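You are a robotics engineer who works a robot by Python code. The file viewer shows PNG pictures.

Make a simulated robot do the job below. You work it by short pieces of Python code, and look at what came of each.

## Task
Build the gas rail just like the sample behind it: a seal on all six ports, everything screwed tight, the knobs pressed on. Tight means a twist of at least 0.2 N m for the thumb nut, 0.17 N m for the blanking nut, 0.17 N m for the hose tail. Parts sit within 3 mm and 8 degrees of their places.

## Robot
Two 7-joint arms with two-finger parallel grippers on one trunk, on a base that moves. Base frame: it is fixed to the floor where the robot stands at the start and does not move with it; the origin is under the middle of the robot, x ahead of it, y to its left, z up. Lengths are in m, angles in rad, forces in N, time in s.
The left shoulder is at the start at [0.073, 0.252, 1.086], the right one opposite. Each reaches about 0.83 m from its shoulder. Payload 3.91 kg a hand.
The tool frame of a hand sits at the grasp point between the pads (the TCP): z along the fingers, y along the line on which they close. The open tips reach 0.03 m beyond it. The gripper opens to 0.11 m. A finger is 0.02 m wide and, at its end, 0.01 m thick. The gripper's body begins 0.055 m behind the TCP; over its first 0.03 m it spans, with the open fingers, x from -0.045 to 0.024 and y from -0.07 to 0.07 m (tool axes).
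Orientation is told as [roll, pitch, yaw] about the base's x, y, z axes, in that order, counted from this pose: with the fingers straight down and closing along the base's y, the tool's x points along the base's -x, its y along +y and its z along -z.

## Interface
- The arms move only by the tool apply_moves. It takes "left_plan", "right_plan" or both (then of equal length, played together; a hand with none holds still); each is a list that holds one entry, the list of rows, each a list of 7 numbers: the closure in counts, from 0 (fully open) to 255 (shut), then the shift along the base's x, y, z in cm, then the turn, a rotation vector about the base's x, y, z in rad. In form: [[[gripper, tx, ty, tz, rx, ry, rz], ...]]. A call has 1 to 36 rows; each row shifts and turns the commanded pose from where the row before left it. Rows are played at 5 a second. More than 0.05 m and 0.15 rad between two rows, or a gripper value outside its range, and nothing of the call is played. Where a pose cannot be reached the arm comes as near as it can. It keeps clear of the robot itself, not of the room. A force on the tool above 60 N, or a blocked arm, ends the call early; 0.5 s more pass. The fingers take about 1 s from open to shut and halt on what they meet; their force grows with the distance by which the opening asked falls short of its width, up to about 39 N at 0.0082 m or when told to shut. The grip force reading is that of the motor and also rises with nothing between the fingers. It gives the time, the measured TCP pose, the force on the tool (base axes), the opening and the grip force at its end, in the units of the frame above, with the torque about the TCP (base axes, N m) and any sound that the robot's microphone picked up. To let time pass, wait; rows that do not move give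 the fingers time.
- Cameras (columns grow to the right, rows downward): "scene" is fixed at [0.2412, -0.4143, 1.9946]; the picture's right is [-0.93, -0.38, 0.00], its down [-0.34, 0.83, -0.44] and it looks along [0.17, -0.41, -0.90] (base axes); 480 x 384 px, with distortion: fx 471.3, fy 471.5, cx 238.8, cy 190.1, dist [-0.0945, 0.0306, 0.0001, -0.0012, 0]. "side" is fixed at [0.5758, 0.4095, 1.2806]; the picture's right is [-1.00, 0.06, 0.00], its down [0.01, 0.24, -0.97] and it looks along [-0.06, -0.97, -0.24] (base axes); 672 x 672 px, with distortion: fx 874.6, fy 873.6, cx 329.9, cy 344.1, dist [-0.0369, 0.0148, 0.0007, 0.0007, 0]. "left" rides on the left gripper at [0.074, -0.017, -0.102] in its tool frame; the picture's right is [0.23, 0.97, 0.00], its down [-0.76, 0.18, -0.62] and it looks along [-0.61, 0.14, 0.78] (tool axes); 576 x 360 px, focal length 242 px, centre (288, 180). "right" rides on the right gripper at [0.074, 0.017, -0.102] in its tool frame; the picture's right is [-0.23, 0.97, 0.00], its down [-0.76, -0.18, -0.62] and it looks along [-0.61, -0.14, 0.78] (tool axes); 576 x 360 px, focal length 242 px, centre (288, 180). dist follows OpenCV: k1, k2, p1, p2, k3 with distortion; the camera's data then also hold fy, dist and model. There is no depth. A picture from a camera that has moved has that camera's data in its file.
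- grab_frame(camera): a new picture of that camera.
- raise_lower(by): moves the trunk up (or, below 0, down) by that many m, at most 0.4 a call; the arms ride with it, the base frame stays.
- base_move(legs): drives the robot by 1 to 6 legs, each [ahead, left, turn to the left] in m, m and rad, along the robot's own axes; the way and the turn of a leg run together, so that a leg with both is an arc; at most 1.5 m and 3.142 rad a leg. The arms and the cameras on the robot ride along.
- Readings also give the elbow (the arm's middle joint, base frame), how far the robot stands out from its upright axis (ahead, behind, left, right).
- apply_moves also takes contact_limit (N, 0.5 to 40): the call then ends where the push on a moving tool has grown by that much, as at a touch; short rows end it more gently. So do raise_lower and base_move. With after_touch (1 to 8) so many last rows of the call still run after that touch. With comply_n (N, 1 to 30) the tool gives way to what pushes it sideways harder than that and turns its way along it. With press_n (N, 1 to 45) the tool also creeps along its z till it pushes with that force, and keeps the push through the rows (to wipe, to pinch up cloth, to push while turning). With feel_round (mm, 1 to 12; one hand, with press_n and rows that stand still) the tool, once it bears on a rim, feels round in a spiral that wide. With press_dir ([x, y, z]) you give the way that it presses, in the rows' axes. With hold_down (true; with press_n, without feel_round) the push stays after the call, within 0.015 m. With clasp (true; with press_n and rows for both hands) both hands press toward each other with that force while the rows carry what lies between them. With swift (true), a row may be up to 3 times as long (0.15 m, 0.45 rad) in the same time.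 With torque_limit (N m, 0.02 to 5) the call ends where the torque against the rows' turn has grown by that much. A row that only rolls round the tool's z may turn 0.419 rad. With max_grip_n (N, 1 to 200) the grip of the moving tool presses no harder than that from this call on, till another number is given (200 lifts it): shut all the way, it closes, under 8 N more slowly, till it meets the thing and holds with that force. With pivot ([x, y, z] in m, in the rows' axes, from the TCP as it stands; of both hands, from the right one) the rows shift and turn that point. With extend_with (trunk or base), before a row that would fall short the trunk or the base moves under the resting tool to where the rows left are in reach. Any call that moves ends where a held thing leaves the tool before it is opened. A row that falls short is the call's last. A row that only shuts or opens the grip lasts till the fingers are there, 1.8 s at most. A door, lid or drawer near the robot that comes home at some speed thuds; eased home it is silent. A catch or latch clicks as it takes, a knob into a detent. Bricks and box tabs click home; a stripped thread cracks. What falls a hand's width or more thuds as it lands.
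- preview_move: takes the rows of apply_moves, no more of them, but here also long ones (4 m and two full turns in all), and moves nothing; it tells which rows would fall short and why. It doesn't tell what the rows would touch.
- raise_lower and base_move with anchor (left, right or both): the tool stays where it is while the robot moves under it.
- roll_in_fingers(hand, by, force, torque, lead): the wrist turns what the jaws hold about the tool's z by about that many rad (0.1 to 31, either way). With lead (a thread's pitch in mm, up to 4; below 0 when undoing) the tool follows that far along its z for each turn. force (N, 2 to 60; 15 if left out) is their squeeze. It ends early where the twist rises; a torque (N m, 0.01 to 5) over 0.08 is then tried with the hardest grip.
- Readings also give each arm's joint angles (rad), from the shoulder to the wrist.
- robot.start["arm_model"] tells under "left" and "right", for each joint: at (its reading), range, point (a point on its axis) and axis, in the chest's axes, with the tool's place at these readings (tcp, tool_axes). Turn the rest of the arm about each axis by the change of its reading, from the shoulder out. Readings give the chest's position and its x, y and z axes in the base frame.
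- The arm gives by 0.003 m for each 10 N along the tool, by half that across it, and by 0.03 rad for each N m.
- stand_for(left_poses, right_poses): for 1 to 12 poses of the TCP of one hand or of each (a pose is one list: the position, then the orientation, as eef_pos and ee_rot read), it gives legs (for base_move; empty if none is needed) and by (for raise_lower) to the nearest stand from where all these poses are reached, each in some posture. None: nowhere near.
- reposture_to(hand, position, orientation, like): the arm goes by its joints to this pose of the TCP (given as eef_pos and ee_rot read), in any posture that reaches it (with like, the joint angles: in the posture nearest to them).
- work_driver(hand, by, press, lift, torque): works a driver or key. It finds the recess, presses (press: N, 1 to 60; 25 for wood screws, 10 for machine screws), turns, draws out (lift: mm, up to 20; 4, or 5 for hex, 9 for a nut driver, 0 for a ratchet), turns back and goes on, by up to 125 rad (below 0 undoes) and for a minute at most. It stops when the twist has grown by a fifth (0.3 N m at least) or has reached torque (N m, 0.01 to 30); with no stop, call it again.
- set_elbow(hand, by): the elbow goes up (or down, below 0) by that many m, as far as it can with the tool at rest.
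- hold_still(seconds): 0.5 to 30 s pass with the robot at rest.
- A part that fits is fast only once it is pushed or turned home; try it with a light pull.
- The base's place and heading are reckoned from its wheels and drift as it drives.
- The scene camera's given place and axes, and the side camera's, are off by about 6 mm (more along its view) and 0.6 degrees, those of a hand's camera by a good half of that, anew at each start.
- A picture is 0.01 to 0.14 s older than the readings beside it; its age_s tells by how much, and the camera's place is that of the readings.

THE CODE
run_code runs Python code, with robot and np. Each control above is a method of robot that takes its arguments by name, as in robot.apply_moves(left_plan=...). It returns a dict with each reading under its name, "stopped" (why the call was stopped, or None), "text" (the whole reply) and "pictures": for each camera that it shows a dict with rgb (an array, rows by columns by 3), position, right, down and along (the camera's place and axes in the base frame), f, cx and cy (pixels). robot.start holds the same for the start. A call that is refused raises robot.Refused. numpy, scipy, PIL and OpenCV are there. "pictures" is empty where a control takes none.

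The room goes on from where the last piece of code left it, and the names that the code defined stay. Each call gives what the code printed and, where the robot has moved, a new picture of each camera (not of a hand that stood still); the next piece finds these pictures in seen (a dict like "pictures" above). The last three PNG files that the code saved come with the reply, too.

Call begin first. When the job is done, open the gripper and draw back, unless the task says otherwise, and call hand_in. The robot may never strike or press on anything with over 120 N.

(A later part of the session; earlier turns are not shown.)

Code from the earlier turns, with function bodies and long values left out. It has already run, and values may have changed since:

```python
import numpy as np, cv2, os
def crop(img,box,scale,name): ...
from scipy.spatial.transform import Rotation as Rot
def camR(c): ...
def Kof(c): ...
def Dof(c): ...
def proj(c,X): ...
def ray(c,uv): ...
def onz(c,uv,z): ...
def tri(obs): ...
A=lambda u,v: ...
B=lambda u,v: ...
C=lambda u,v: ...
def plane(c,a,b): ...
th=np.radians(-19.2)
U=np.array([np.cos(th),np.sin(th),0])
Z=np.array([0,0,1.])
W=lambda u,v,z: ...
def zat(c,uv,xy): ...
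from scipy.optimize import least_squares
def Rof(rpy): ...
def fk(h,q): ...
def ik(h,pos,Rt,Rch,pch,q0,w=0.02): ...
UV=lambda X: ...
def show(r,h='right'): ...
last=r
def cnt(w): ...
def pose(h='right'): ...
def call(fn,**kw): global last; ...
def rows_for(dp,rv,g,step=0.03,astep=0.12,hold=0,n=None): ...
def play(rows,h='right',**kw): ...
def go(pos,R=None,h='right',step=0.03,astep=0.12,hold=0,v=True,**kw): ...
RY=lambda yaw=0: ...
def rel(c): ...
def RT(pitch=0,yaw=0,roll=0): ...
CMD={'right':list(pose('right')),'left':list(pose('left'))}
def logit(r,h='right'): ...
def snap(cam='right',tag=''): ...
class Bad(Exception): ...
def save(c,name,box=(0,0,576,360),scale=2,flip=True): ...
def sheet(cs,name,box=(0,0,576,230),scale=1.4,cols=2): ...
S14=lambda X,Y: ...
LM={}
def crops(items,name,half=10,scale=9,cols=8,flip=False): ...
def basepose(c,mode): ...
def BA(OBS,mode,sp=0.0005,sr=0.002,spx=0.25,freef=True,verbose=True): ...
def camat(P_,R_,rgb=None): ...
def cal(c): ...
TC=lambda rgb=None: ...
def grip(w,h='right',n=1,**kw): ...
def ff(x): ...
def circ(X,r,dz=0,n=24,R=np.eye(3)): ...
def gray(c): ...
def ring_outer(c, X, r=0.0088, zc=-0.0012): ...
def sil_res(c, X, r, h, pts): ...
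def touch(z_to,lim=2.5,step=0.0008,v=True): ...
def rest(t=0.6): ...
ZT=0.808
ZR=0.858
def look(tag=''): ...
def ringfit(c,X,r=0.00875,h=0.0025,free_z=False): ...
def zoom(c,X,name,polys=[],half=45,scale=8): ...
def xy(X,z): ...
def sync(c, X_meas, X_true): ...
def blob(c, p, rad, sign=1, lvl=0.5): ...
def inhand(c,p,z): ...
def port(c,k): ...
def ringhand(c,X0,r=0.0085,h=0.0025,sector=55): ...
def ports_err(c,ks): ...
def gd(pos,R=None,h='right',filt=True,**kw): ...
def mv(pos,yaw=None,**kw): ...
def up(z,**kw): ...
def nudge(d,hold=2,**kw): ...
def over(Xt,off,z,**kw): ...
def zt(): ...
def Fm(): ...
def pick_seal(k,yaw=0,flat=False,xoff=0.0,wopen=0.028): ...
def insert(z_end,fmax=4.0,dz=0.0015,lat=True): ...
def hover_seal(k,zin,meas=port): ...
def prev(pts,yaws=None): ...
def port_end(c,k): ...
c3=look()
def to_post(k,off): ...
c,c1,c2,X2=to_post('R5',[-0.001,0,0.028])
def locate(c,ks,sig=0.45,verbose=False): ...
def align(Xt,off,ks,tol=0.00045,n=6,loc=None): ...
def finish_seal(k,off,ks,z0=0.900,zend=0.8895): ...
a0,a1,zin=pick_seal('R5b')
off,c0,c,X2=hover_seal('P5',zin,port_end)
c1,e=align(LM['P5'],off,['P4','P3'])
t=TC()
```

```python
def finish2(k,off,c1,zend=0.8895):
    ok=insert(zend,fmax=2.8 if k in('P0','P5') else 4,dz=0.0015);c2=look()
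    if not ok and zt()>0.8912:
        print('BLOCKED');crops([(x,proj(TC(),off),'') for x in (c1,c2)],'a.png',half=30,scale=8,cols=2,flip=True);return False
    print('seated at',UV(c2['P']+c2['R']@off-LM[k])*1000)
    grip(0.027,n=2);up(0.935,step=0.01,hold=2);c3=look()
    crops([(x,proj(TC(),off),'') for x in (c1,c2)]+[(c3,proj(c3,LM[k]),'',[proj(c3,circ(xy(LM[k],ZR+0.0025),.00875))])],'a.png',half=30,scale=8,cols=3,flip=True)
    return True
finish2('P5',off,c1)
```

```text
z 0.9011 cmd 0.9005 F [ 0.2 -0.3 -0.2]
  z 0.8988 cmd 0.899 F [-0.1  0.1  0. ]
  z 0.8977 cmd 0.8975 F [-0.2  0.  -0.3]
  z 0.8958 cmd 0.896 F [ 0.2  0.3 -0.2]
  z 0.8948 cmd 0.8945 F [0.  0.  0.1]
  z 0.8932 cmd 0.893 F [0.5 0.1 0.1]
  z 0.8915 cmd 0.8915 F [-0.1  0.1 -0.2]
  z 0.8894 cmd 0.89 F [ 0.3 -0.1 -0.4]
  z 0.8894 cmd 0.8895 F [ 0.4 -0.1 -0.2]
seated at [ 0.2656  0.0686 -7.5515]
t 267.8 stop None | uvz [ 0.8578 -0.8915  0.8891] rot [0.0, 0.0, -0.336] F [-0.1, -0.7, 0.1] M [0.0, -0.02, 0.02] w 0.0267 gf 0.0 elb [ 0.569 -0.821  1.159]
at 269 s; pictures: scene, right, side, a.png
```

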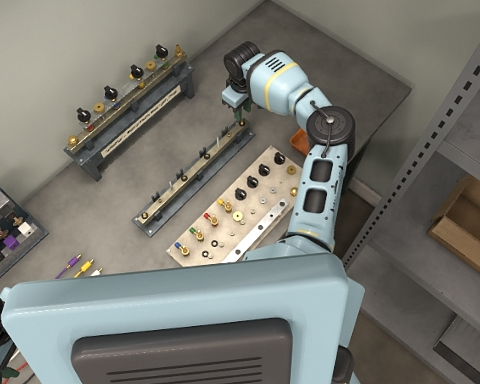

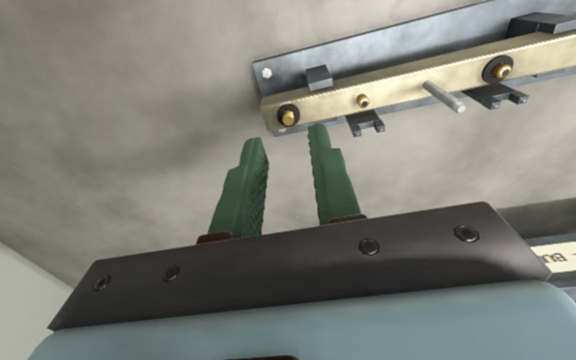

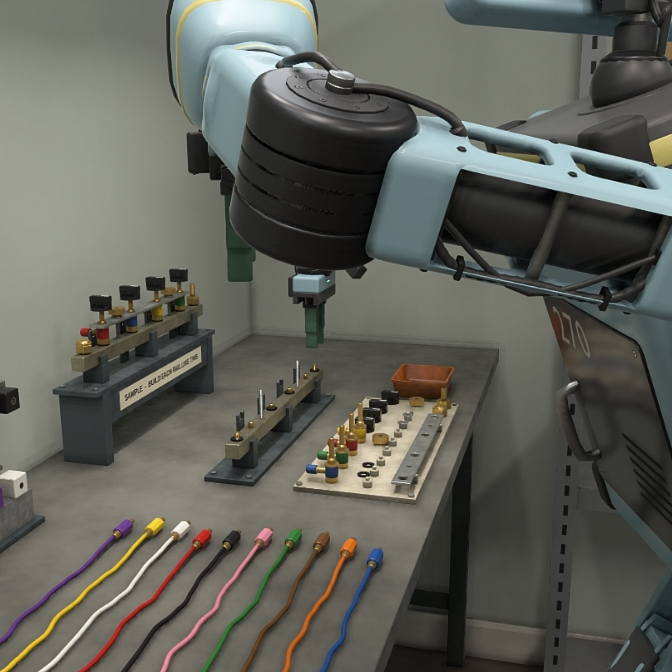

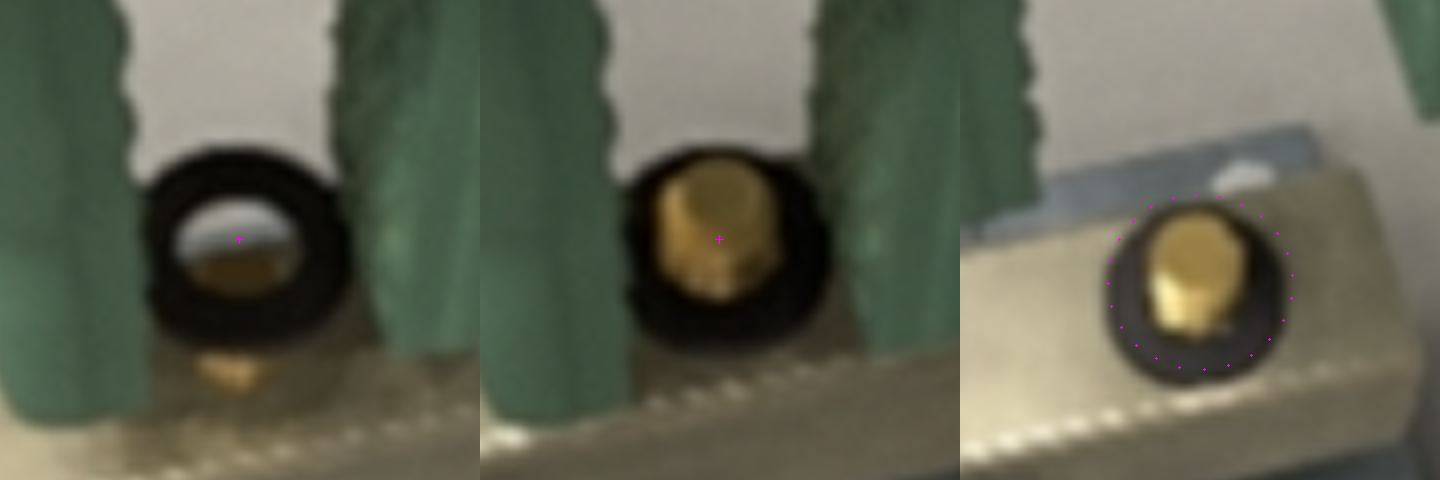

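```python
a0,a1,zin=pick_seal('R3',yaw=0.5,flat=True,wopen=0.025);print(zin)
assert last['right_grip_width']>0.014
c0=look();t=TC()
crops([(x,proj(t,[0,0,0.028]),'') for x in (a0,a1,c0)],'a.png',half=26,scale=8,cols=3,flip=True)
```

```text
R3 seen [-0.9535  0.067   0.    ] 44 0.06
t 278.5 stop stopped in row 11 (right hand): the force on the tool changed by as much as was asked; the commanded pose now lies on the row's line, as far along as the tool got | uvz [ 0.6869 -0.5859  0.8378] rot [0.001, 0.002, 0.165] F [-0.5, -0.4, -1.1] M [0.0, 0.0, 0.01] w 0.0242 gf 0.1 elb [ 0.557 -0.827  1.173]
touch z 0.8378
t 279.7 stop None | uvz [ 0.687  -0.586   0.8378] rot [0.001, 0.002, 0.165] F [-0.3, -0.6, 0.1] M [0.0, 0.01, -0.01] w 0.0166 gf 10.4 elb [ 0.557 -0.827  1.173]
t 282.6 stop None | uvz [ 0.6871 -0.586   0.9568] rot [0.001, 0.002, 0.165] F [0.2, 0.8, 0.5] M [-0.03, -0.04, -0.01] w 0.0166 gf 10.5 elb [ 0.532 -0.831  1.254]
0.027316860890731265
at 283 s; pictures: scene, right, side, a.png
```

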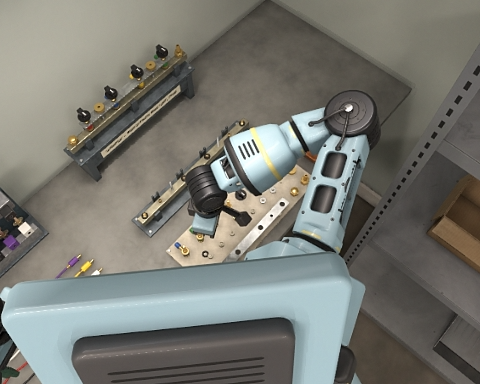

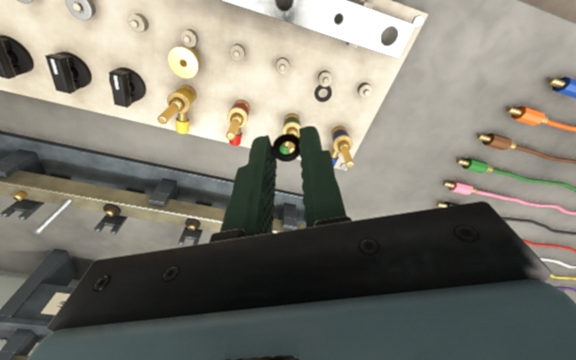

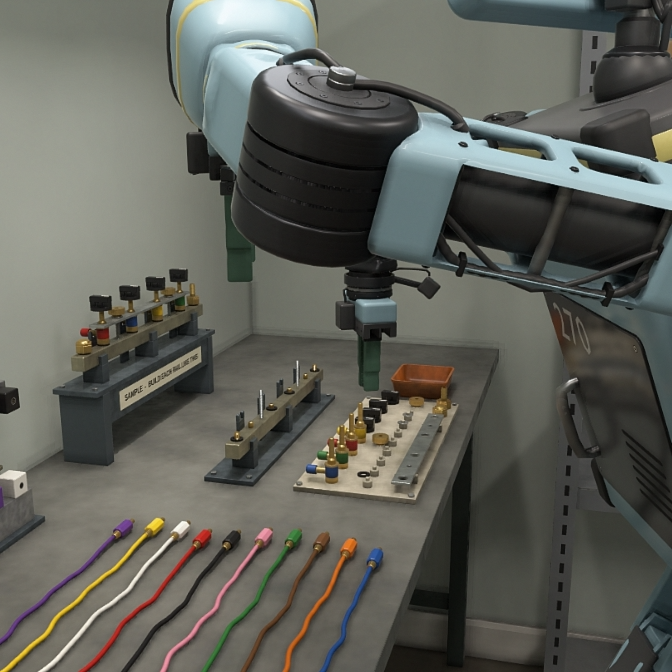

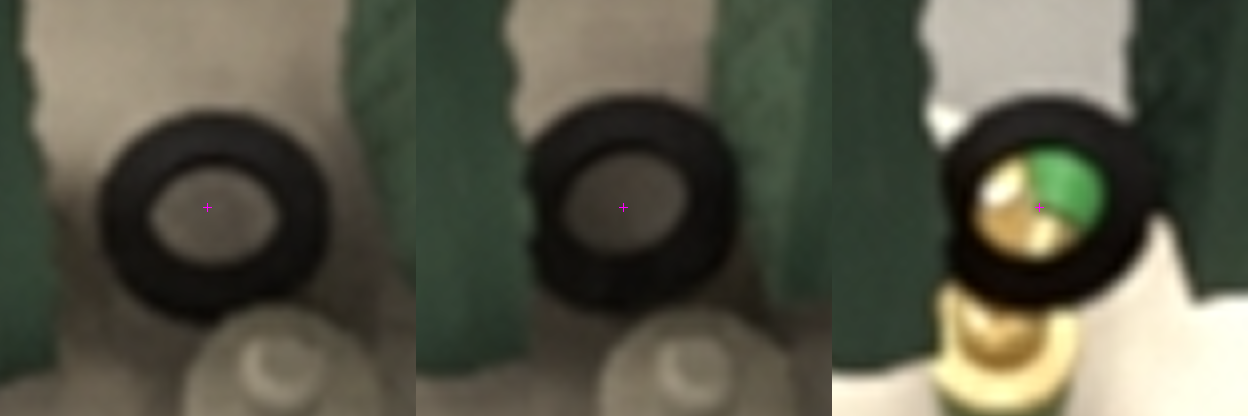

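```python
c,c1,c2,X2=to_post('R4',[-0.0008,0,0.028]);LM['Rb']=X2
a0,a1,zin=pick_seal('Rb');print(zin)
assert last['right_grip_width']>0.014
off,c0,c,X2=hover_seal('P4',zin)
over(LM['P4'],off,0.900,step=0.006,hold=2,filt=False);c1,e=align(LM['P4'],off,['P3','P2'])
t=TC()
crops([(c0,proj(t,off),'',[proj(t,circ(off,.00875))]),(c,proj(t,off)+[0,-12],'',[proj(c,circ(X2,.002,n=16))]),(c1,proj(t,off),'',[proj(c1,circ(LM['P4'],.002,n=16)),proj(c1,circ(xy(LM['P4'],ZR),.0045,n=16))])],'a.png',half=26,scale=10,cols=3,flip=True)
```

```text
z 0.8512 cmd 0.8515 F [ 0.3 -0.2 -0.3]
  z 0.8493 cmd 0.85 F [ 0.2 -0.  -0.2]
  z 0.8484 cmd 0.8485 F [ 0.1 -0.1 -0.2]
  z 0.8477 cmd 0.847 F [ 0.1 -0.  -0.1]
  z 0.8477 cmd 0.8465 F [ 0.  -0.1  0.2]
t 292.3 stop None | uvz [ 0.6695 -0.6367  0.8478] rot [-0.003, 0.002, -0.334] F [0.2, -0.8, 0.5] M [0.01, 0.01, 0.01] w 0.0272 gf 0.1 elb [ 0.534 -0.833  1.235]
on post [-0.4886 -0.2679  0.    ] 48 0.06246886892806118
Rb seen [-0.0468 -0.3839  0.    ] 48 0.05
t 298.9 stop None | uvz [ 0.6694 -0.6376  0.8443] rot [0.001, -0.007, -0.336] F [0.1, 0.1, 0.5] M [-0.01, -0.01, -0.01] w 0.0168 gf 8.8 elb [ 0.536 -0.833  1.236]
t 301.9 stop None | uvz [ 0.6705 -0.6389  0.9554] rot [0.002, 0.006, -0.333] F [-0.1, -0.3, -0.5] M [0.0, -0.02, -0.02] w 0.0168 gf 8.3 elb [ 0.493 -0.82   1.316]
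0.02555125734744046
in hand [ 0.5702  0.0746 26.7513] 14.0 [ 0.4333 -0.0394 25.5513] 17.0 41
port-seal [  1.0293   0.2944 -35.0508] map [ 0.8816 -0.465   0.    ]
   loc ['P3'] [-1.2375  0.2278 -0.0493] [ 0.   -0.06]
  err [ 1.0455 -0.1662]
   loc ['P3'] [-1.2218  0.1069 -0.0529] [-0.   -0.06]
  err [-0.1692  0.1225]
at 308 s; pictures: scene, right, side, a.png
```

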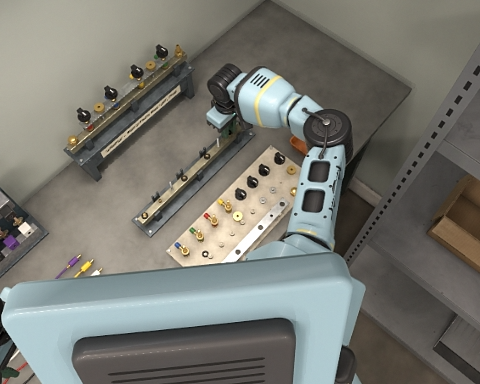

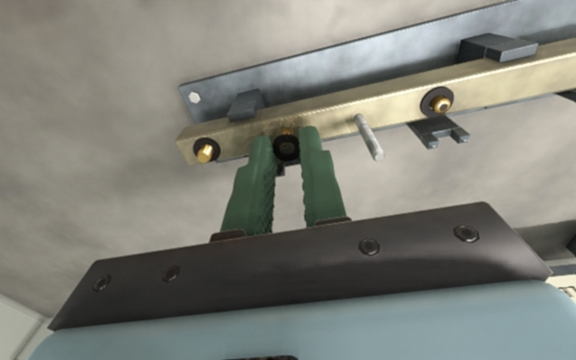

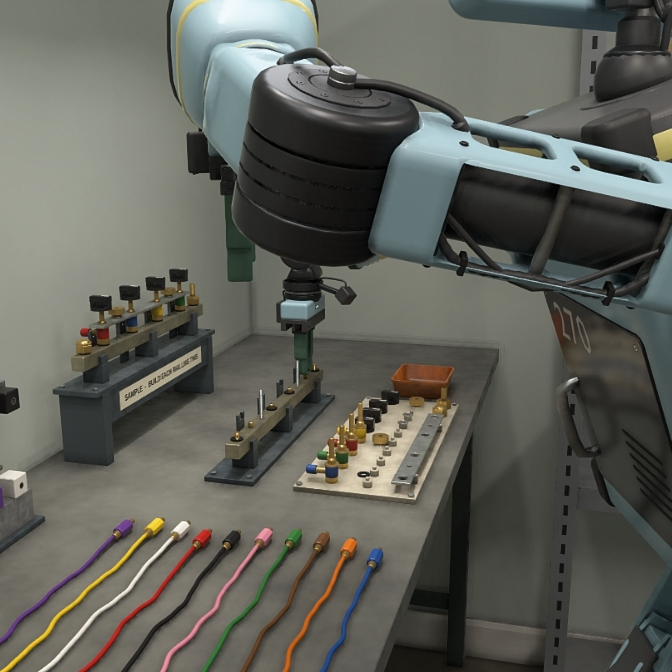

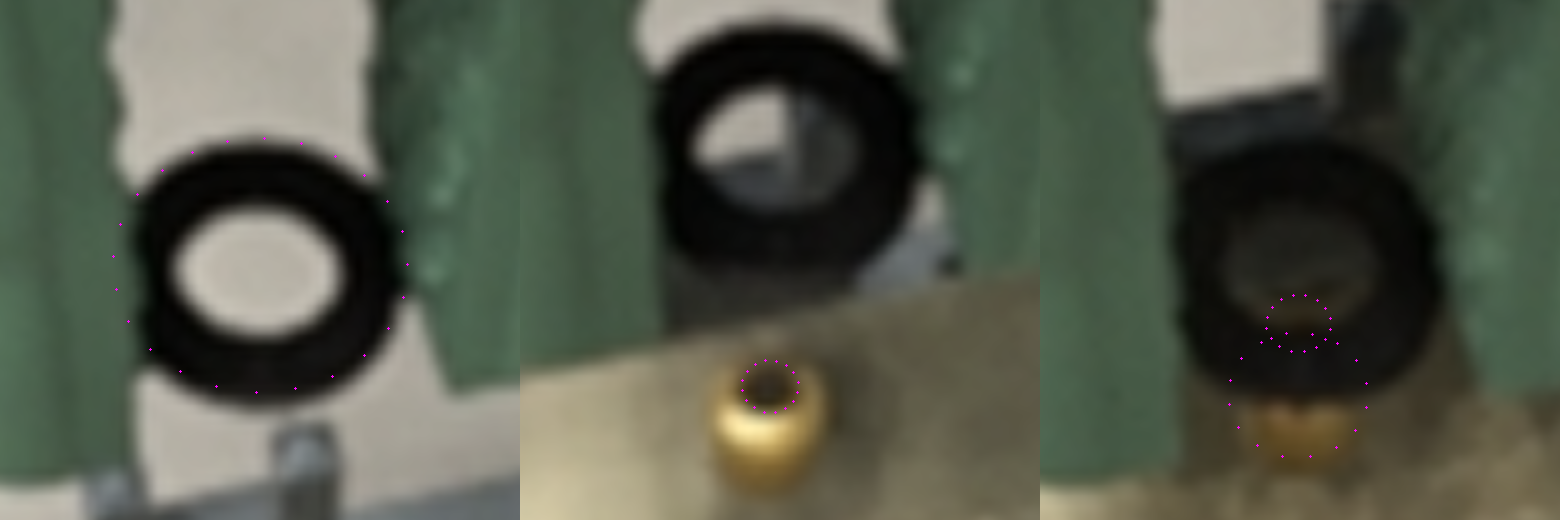

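```python
nudge(-U*0.0005-Z*0.001)
if finish2('P4',off,c1):
    os.rename('a.png','b.png')
    a0,a1,zin=pick_seal('R2',yaw=0.25,flat=True,wopen=0.025);print(zin)
    assert last['right_grip_width']>0.014
    c0=look();t=TC()
    p=proj(t,[0,0,0.028])
    crops([(x,proj(t,[0,0,0.028]),'') for x in (a0,a1,c0)],'a.png',half=26,scale=8,cols=3,flip=True)
```

```text
z 0.898 cmd 0.8975 F [ 0.2 -0.1  0.5]
  z 0.8962 cmd 0.896 F [-0.1 -0.2 -0.1]
  z 0.8947 cmd 0.8945 F [-0.1 -0.  -0.1]
  z 0.8946 cmd 0.893 F [0.3 0.1 2. ]
  z 0.8926 cmd 0.8915 F [-1.  -0.2  4.2]
BLOCKED
at 313 s; pictures: scene, right, side, a.png
```

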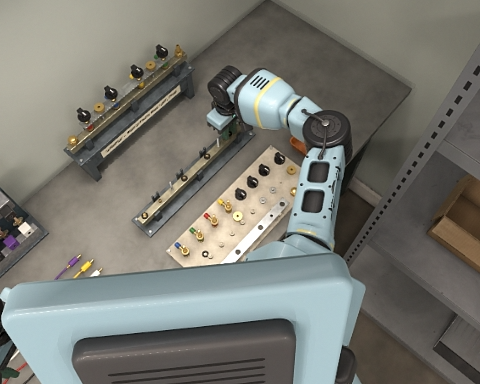

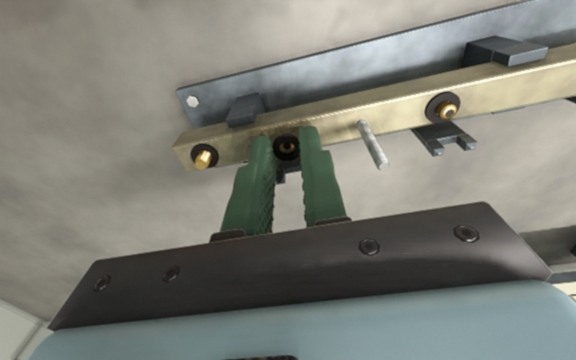

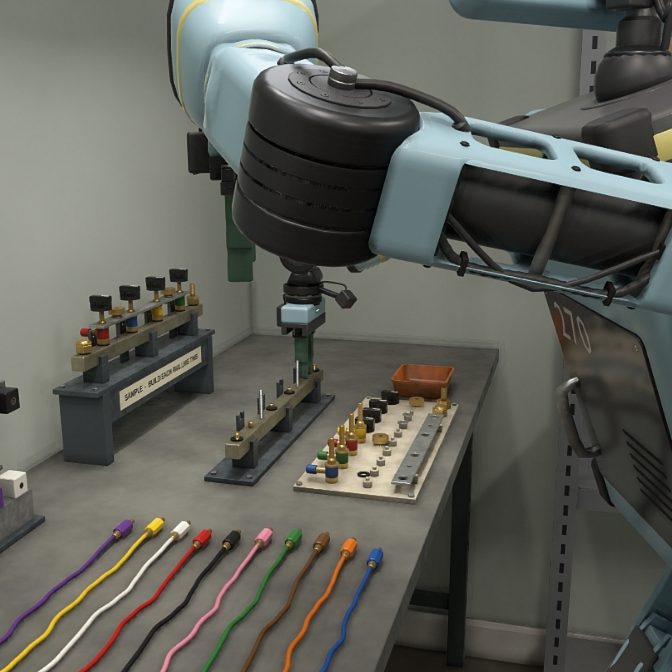

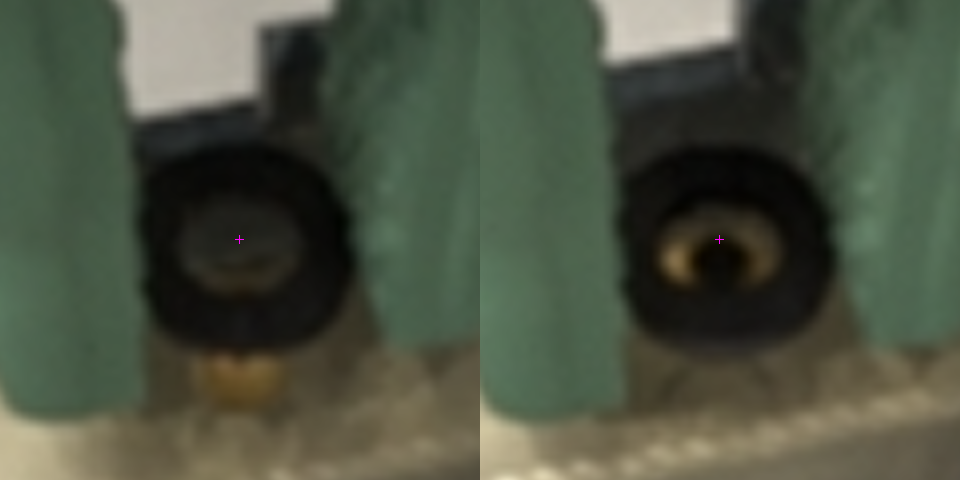

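```python
nudge(Z*0.003-U*0.0014,hold=3);print(Fm(),zt());c1=look()
if finish2('P4',off,c1):
    os.rename('a.png','b.png')
    a0,a1,zin=pick_seal('R2',yaw=0.25,flat=True,wopen=0.025);print(zin)
    assert last['right_grip_width']>0.014
    c0=look();t=TC()
    crops([(x,proj(t,[0,0,0.028]),'') for x in (a0,a1,c0)],'a.png',half=26,scale=8,cols=3,flip=True)
```

```text
[-0.2115 -0.0313  0.32  ] 0.893
  z 0.8925 cmd 0.893 F [0.3 0.  0.1]
  z 0.8931 cmd 0.8915 F [ 0.3 -0.2 -0.3]
  z 0.8913 cmd 0.89 F [-0.2 -0.1 -0. ]
  z 0.8888 cmd 0.8895 F [-0.2 -0.3 -0.4]
seated at [ 0.2462 -0.6866 -3.9144]
t 318.0 stop None | uvz [ 0.86   -0.8377  0.8888] rot [-0.002, 0.002, -0.335] F [-0.5, 0.1, -0.5] M [0.0, 0.04, 0.01] w 0.0267 gf 0.1 elb [ 0.565 -0.82   1.168]
R2 seen [-0.8301 -0.3712  0.    ] 40 0.06
t 328.2 stop stopped in row 11 (right hand): the force on the tool changed by as much as was asked; the commanded pose now lies on the row's line, as far along as the tool got | uvz [ 0.6855 -0.5488  0.8376] rot [0.002, -0.001, -0.085] F [-0.5, -0.5, 0.3] M [0.02, -0.03, 0.03] w 0.0253 gf 0.0 elb [ 0.565 -0.816  1.128]
touch z 0.8376
t 329.4 stop None | uvz [ 0.6855 -0.5489  0.8376] rot [0.002, -0.001, -0.085] F [0.7, 0.0, 0.3] M [0.01, 0.0, 0.01] w 0.0177 gf 8.0 elb [ 0.565 -0.816  1.128]
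t 332.2 stop None | uvz [ 0.6848 -0.55    0.9552] rot [0.002, -0.001, -0.085] F [0.3, -0.2, 0.2] M [-0.01, 0.02, 0.02] w 0.0177 gf 7.9 elb [ 0.556 -0.825  1.2  ]
0.027198189673110273
at 332 s; pictures: scene, right, side, b.png, a.png
```

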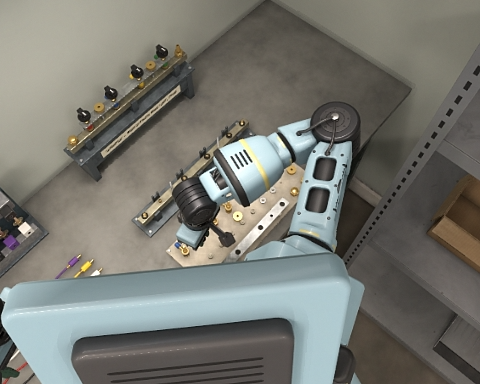

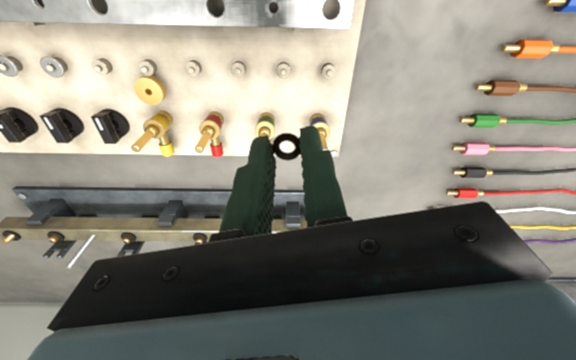

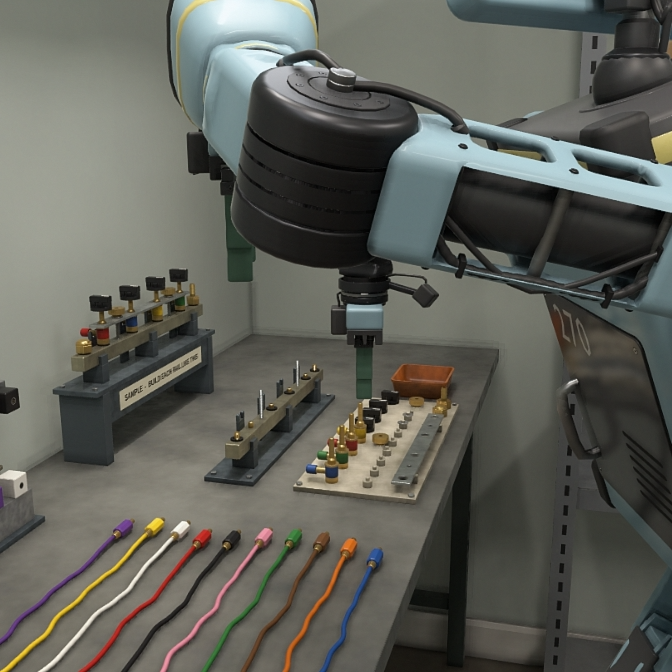

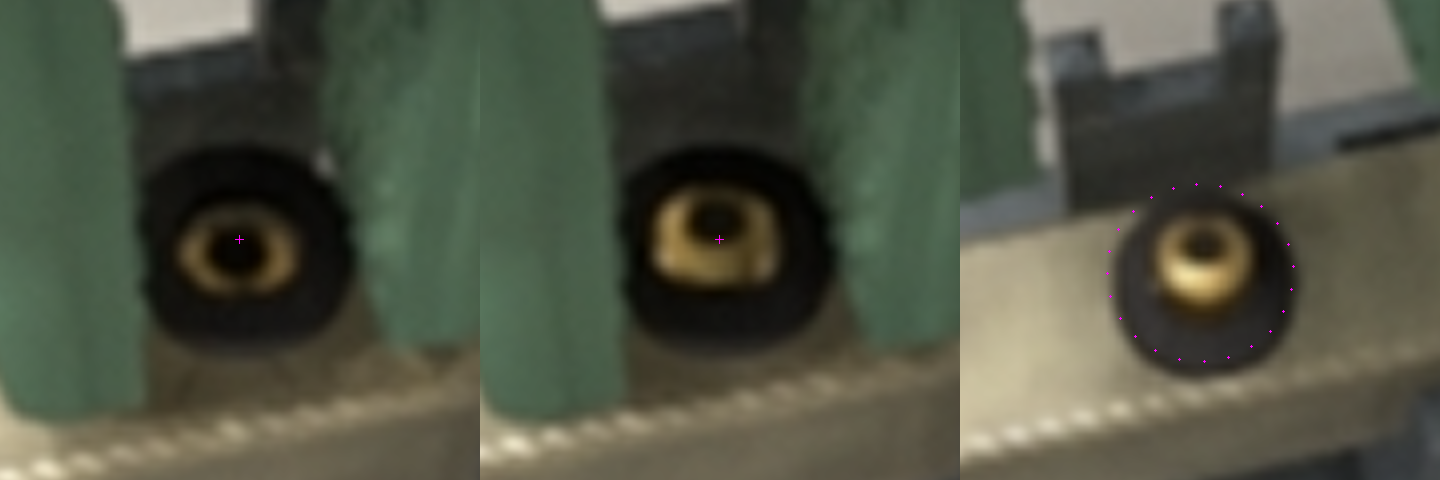

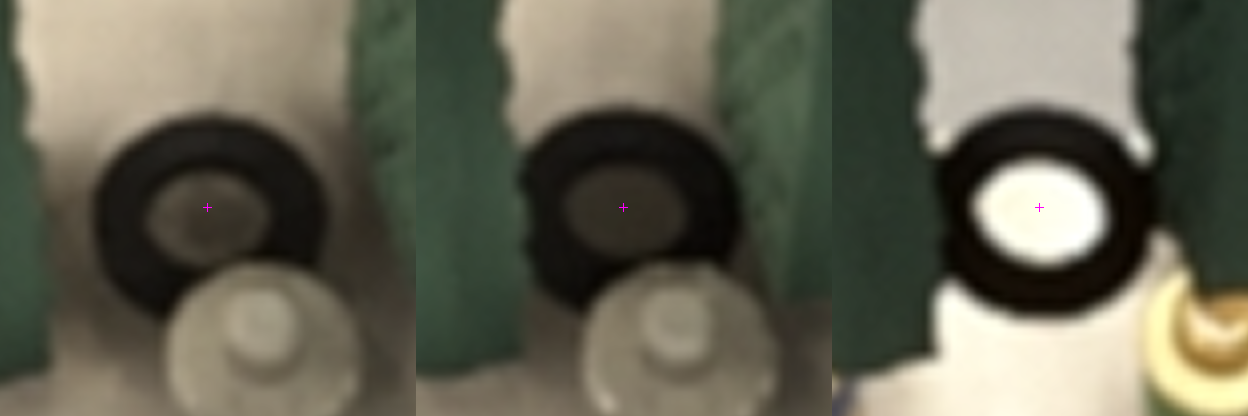

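```python
c,c1,c2,X2=to_post('R4',[-0.0003,0,0.028]);LM['Rb']=X2
a0,a1,zin=pick_seal('Rb');print(zin)
assert last['right_grip_width']>0.014
off,c0,c,X2=hover_seal('P1',zin)
over(LM['P1']-U*0.0004,off,0.900,step=0.006,hold=2,filt=False)
over(LM['P1']-U*0.0004,off,0.8975,step=0.006,hold=2,filt=False);c1=look();print(Fm(),UV(LM['P1']-(c1['P']+c1['R']@off))*1000)
t=TC()
crops([(c0,proj(t,off),'',[proj(t,circ(off,.00875))]),(c,proj(t,off)+[0,-12],'',[proj(c,circ(X2,.002,n=16))]),(c1,proj(t,off),'',[proj(c1,circ(LM['P1'],.002,n=16)),proj(c1,circ(xy(LM['P1'],ZR),.0045,n=16))])],'a.png',half=26,scale=10,cols=3,flip=True)
```

```text
z 0.8515 cmd 0.8515 F [-0.2 -0.1  0.2]
  z 0.8499 cmd 0.85 F [-0.2  0.   0.1]
  z 0.8484 cmd 0.8485 F [ 0.2 -0.1 -0. ]
  z 0.8458 cmd 0.847 F [ 0.2  0.4 -0.3]
  z 0.8453 cmd 0.8465 F [-0.4  0.2  0.6]
t 341.6 stop None | uvz [ 0.6696 -0.638   0.8453] rot [0.003, -0.001, -0.333] F [0.0, 1.4, 0.1] M [0.02, -0.01, -0.02] w 0.0284 gf 0.1 elb [ 0.54  -0.829  1.24 ]
on post [-0.7007 -0.6183  0.    ] 48 0.046231514476906856
Rb seen [0.8509 0.5756 0.    ] 48 0.08
t 348.5 stop None | uvz [ 0.6707 -0.6385  0.8444] rot [0.002, -0.004, -0.344] F [-0.4, 0.0, 0.6] M [0.01, 0.0, -0.01] w 0.0169 gf 10.7 elb [ 0.536 -0.829  1.238]
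t 351.4 stop None | uvz [ 0.6702 -0.6376  0.9556] rot [0.001, 0.004, -0.342] F [-0.7, -0.2, -0.1] M [0.0, 0.01, 0.0] w 0.0169 gf 9.6 elb [ 0.495 -0.818  1.322]
0.025651257347440448
in hand [-0.0353 -0.0997 26.8513] 14.1 [-0.1331  0.0436 25.6513] 17.3 41
port-seal [ -1.3849   0.1635 -34.6273] map [-0.2721  0.1993  0.    ]
[ 0.106  -0.1219  0.08  ] [ 0.6775 -0.4183 -4.4967]
at 357 s; pictures: scene, right, side, a.png
```

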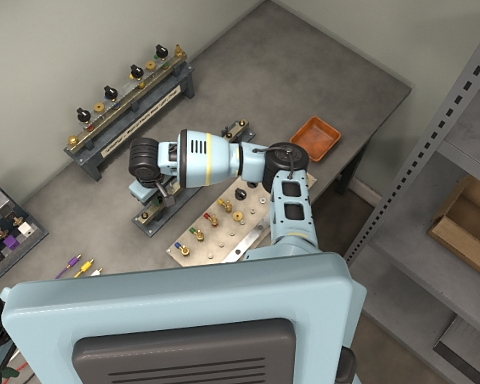

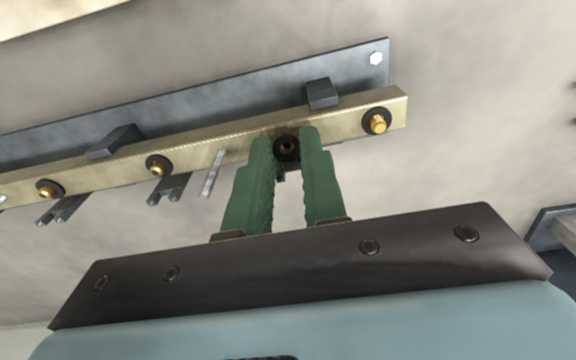

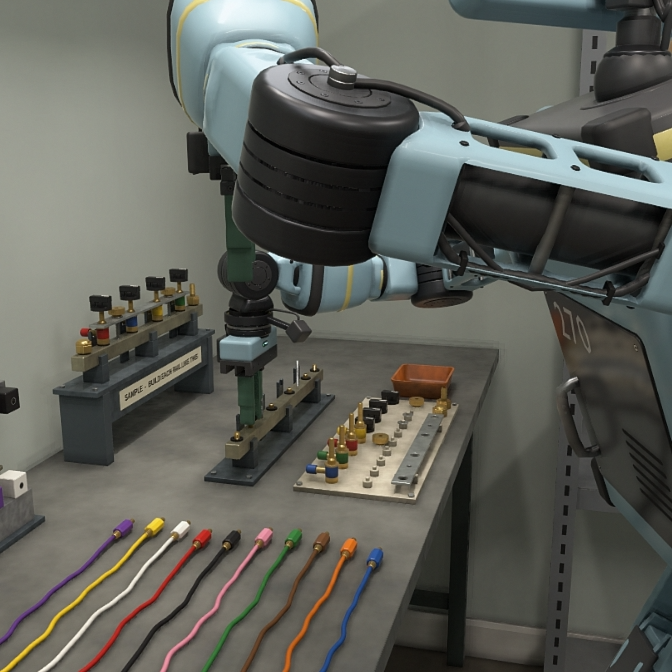

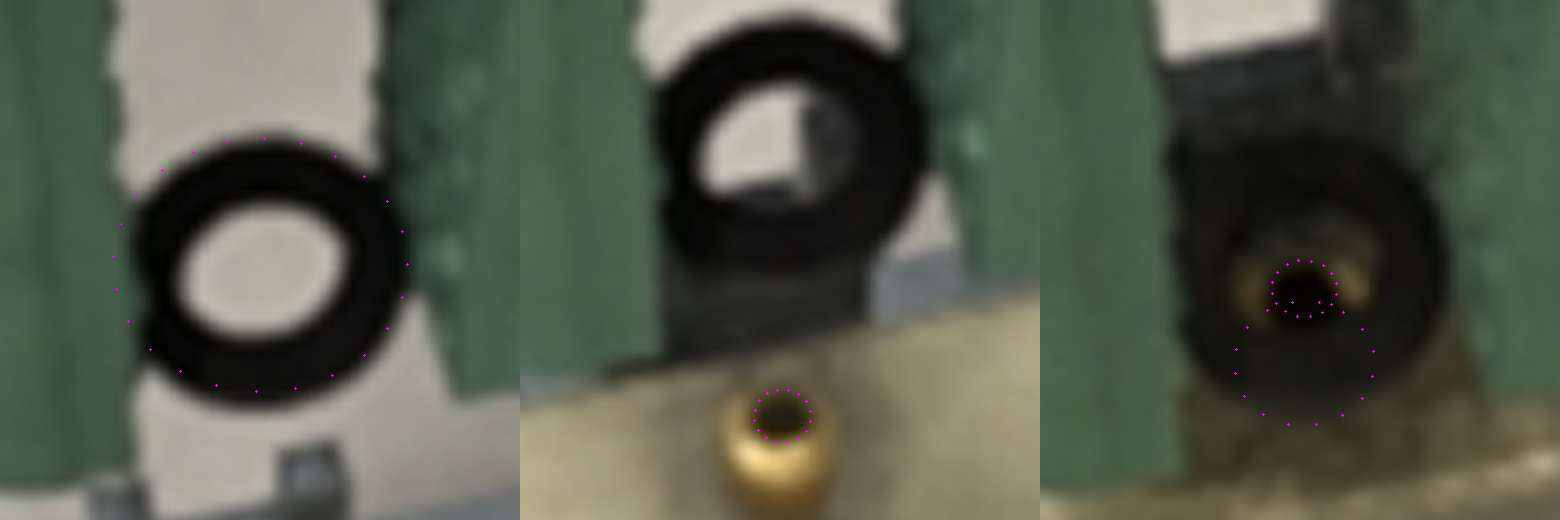

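```python
if finish2('P1',off,c1):
    up(0.97);grip(0.11);vs=[]
    for v in (-0.60,-0.80):
        mv(W(0.85,v,0.96),hold=2);vs.append(look())
    sheet(vs,'b.png',box=(0,40,576,230),scale=2.4,cols=1)
    sd=snap('side');crops([(sd,proj(sd,W(0.859,-0.68,0.86)),'')],'c.png',half=60,scale=8,cols=1)
```

```text
z 0.8968 cmd 0.896 F [-0.1 -0.4  0.1]
  z 0.8956 cmd 0.8945 F [ 0.1  0.1 -0.1]
  z 0.8936 cmd 0.893 F [ 0.2  0.1 -0.3]
  z 0.8933 cmd 0.8915 F [ 0.7 -0.1  0.7]
  z 0.8901 cmd 0.89 F [1.9 0.2 0.8]
  z 0.8903 cmd 0.8895 F [0.3 0.4 0.2]
seated at [-0.1288 -0.0604 -3.0579]
t 362.8 stop None | uvz [ 0.8593 -0.5676  0.8902] rot [-0.003, 0.002, -0.335] F [-0.4, -0.5, -0.3] M [-0.03, -0.01, 0.01] w 0.0271 gf 0.1 elb [ 0.618 -0.758  1.065]
t 366.2 stop None | uvz [ 0.8582 -0.5673  0.9693] rot [-0.003, 0.0, -0.335] F [0.4, 0.2, 0.0] M [-0.04, 0.02, -0.01] w 0.1097 gf 0.0 elb [ 0.631 -0.76   1.088]
at 369 s; pictures: scene, right, side, a.png, b.png, c.png
```

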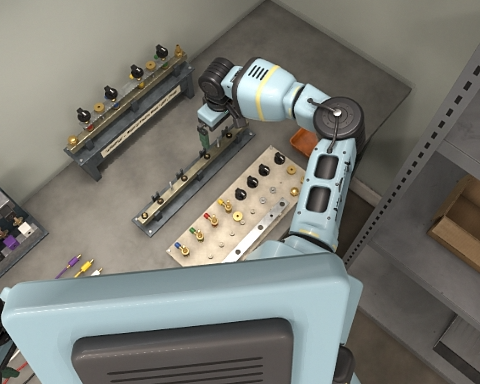

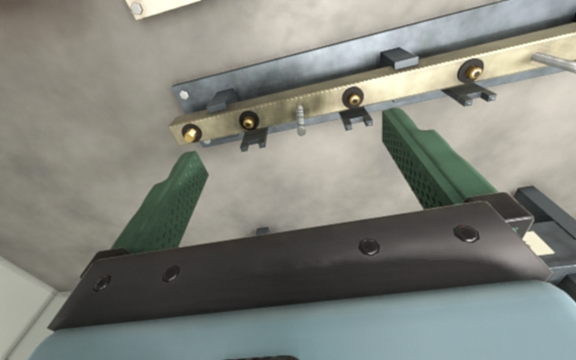

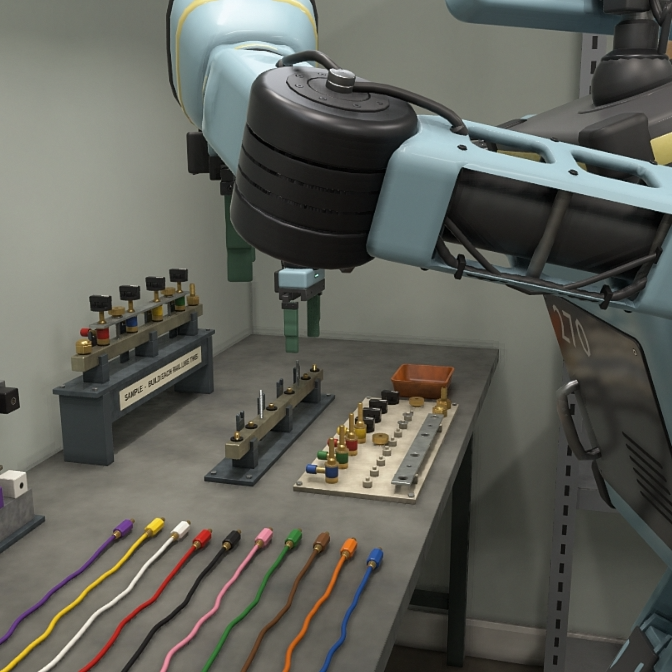

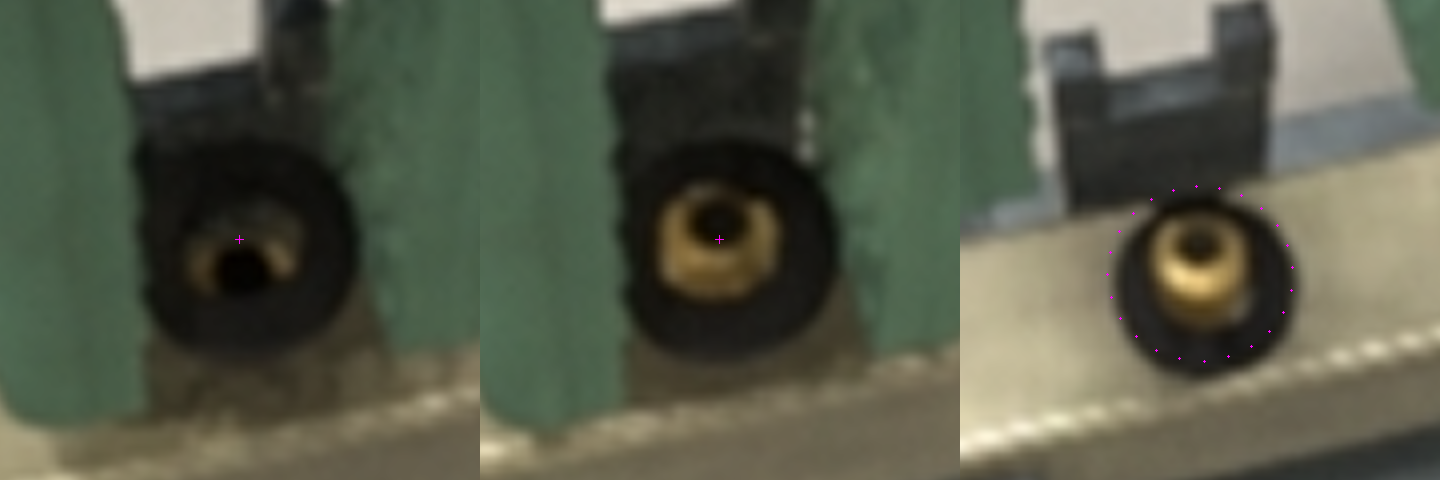

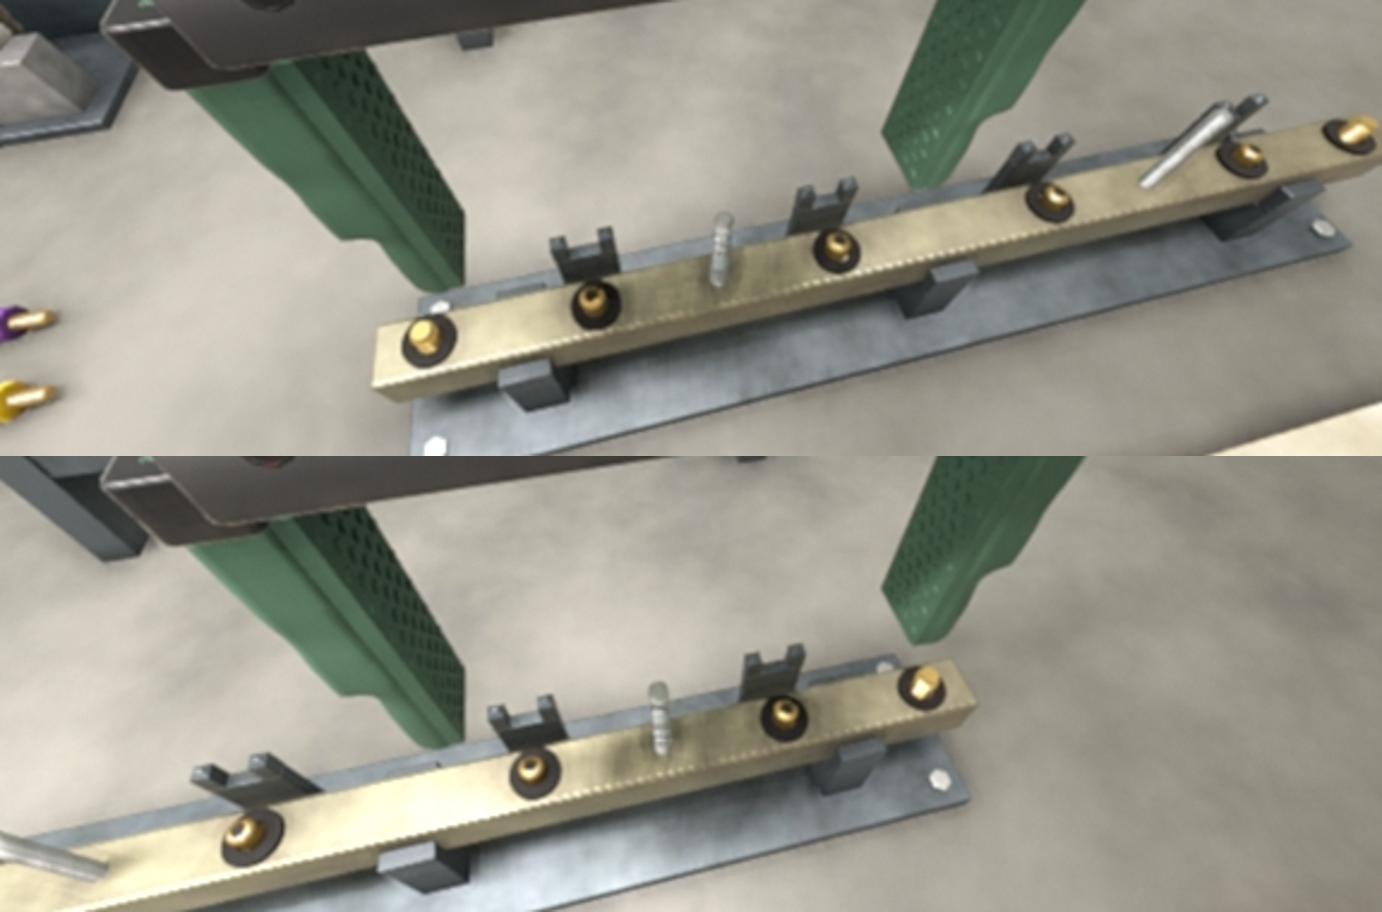

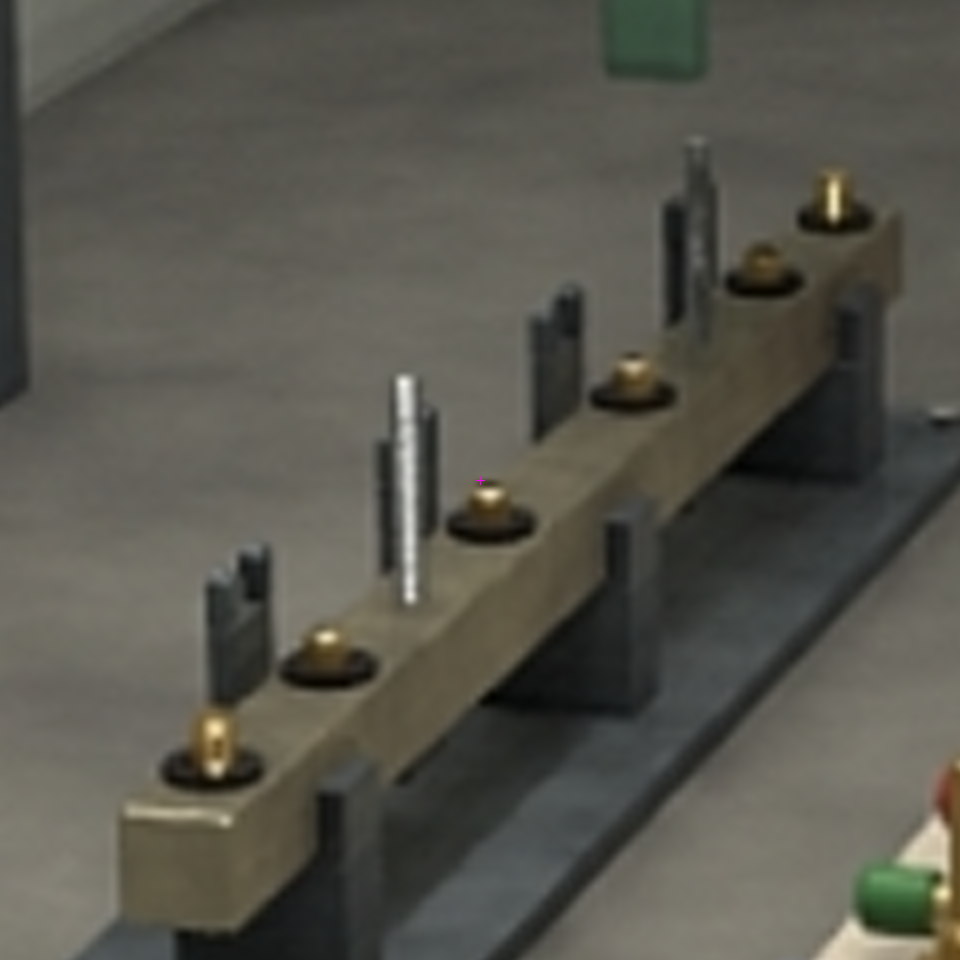

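```python
vv=[]
for (u,v,z,yw) in [(0.745,-0.655,0.93,0),(0.745,-0.545,0.93,0),(0.70,-0.60,0.925,0)]:
    mv(W(u,v,z),yw,hold=2);vv.append(look())
def valve_model(X,yaw=0,Rm=np.eye(3)):
    # X: centre of the valve's foot
    Rz=Rm@Rot.from_euler('z',th+yaw).as_matrix()
    P_=[circ([0,0,0],.009,0,20),circ([0,0,0],.009,0.028,20),circ([0,0,0],.003,0.0635,10)]
    P_.append(np.array([[x,y,0.016] for x in np.linspace(0.022,0.036,5) for y in(-.0055,.0055)]))
    P_.append(np.array([[x,0,0.016] for x in np.linspace(0.01,0.036,8)]))
    return np.vstack(P_)@Rz.T+X
it=[]
for k,cs in [('Vb',(vv[1],vv[2])),('Vg',(vv[1],vv[2])),('Vr',(vv[0],vv[2])),('Vy',(vv[0],vv[2]))]:
    for c in cs:
        X=xy(LM[k],ZT);it.append((c,proj(c,X+Z*0.028+U*0.004),k,[proj(c,valve_model(X))]))
crops(it,'a.png',half=42,scale=5,cols=4,flip=True)
```

```text
at 374 s; pictures: scene, right, side, a.png
```

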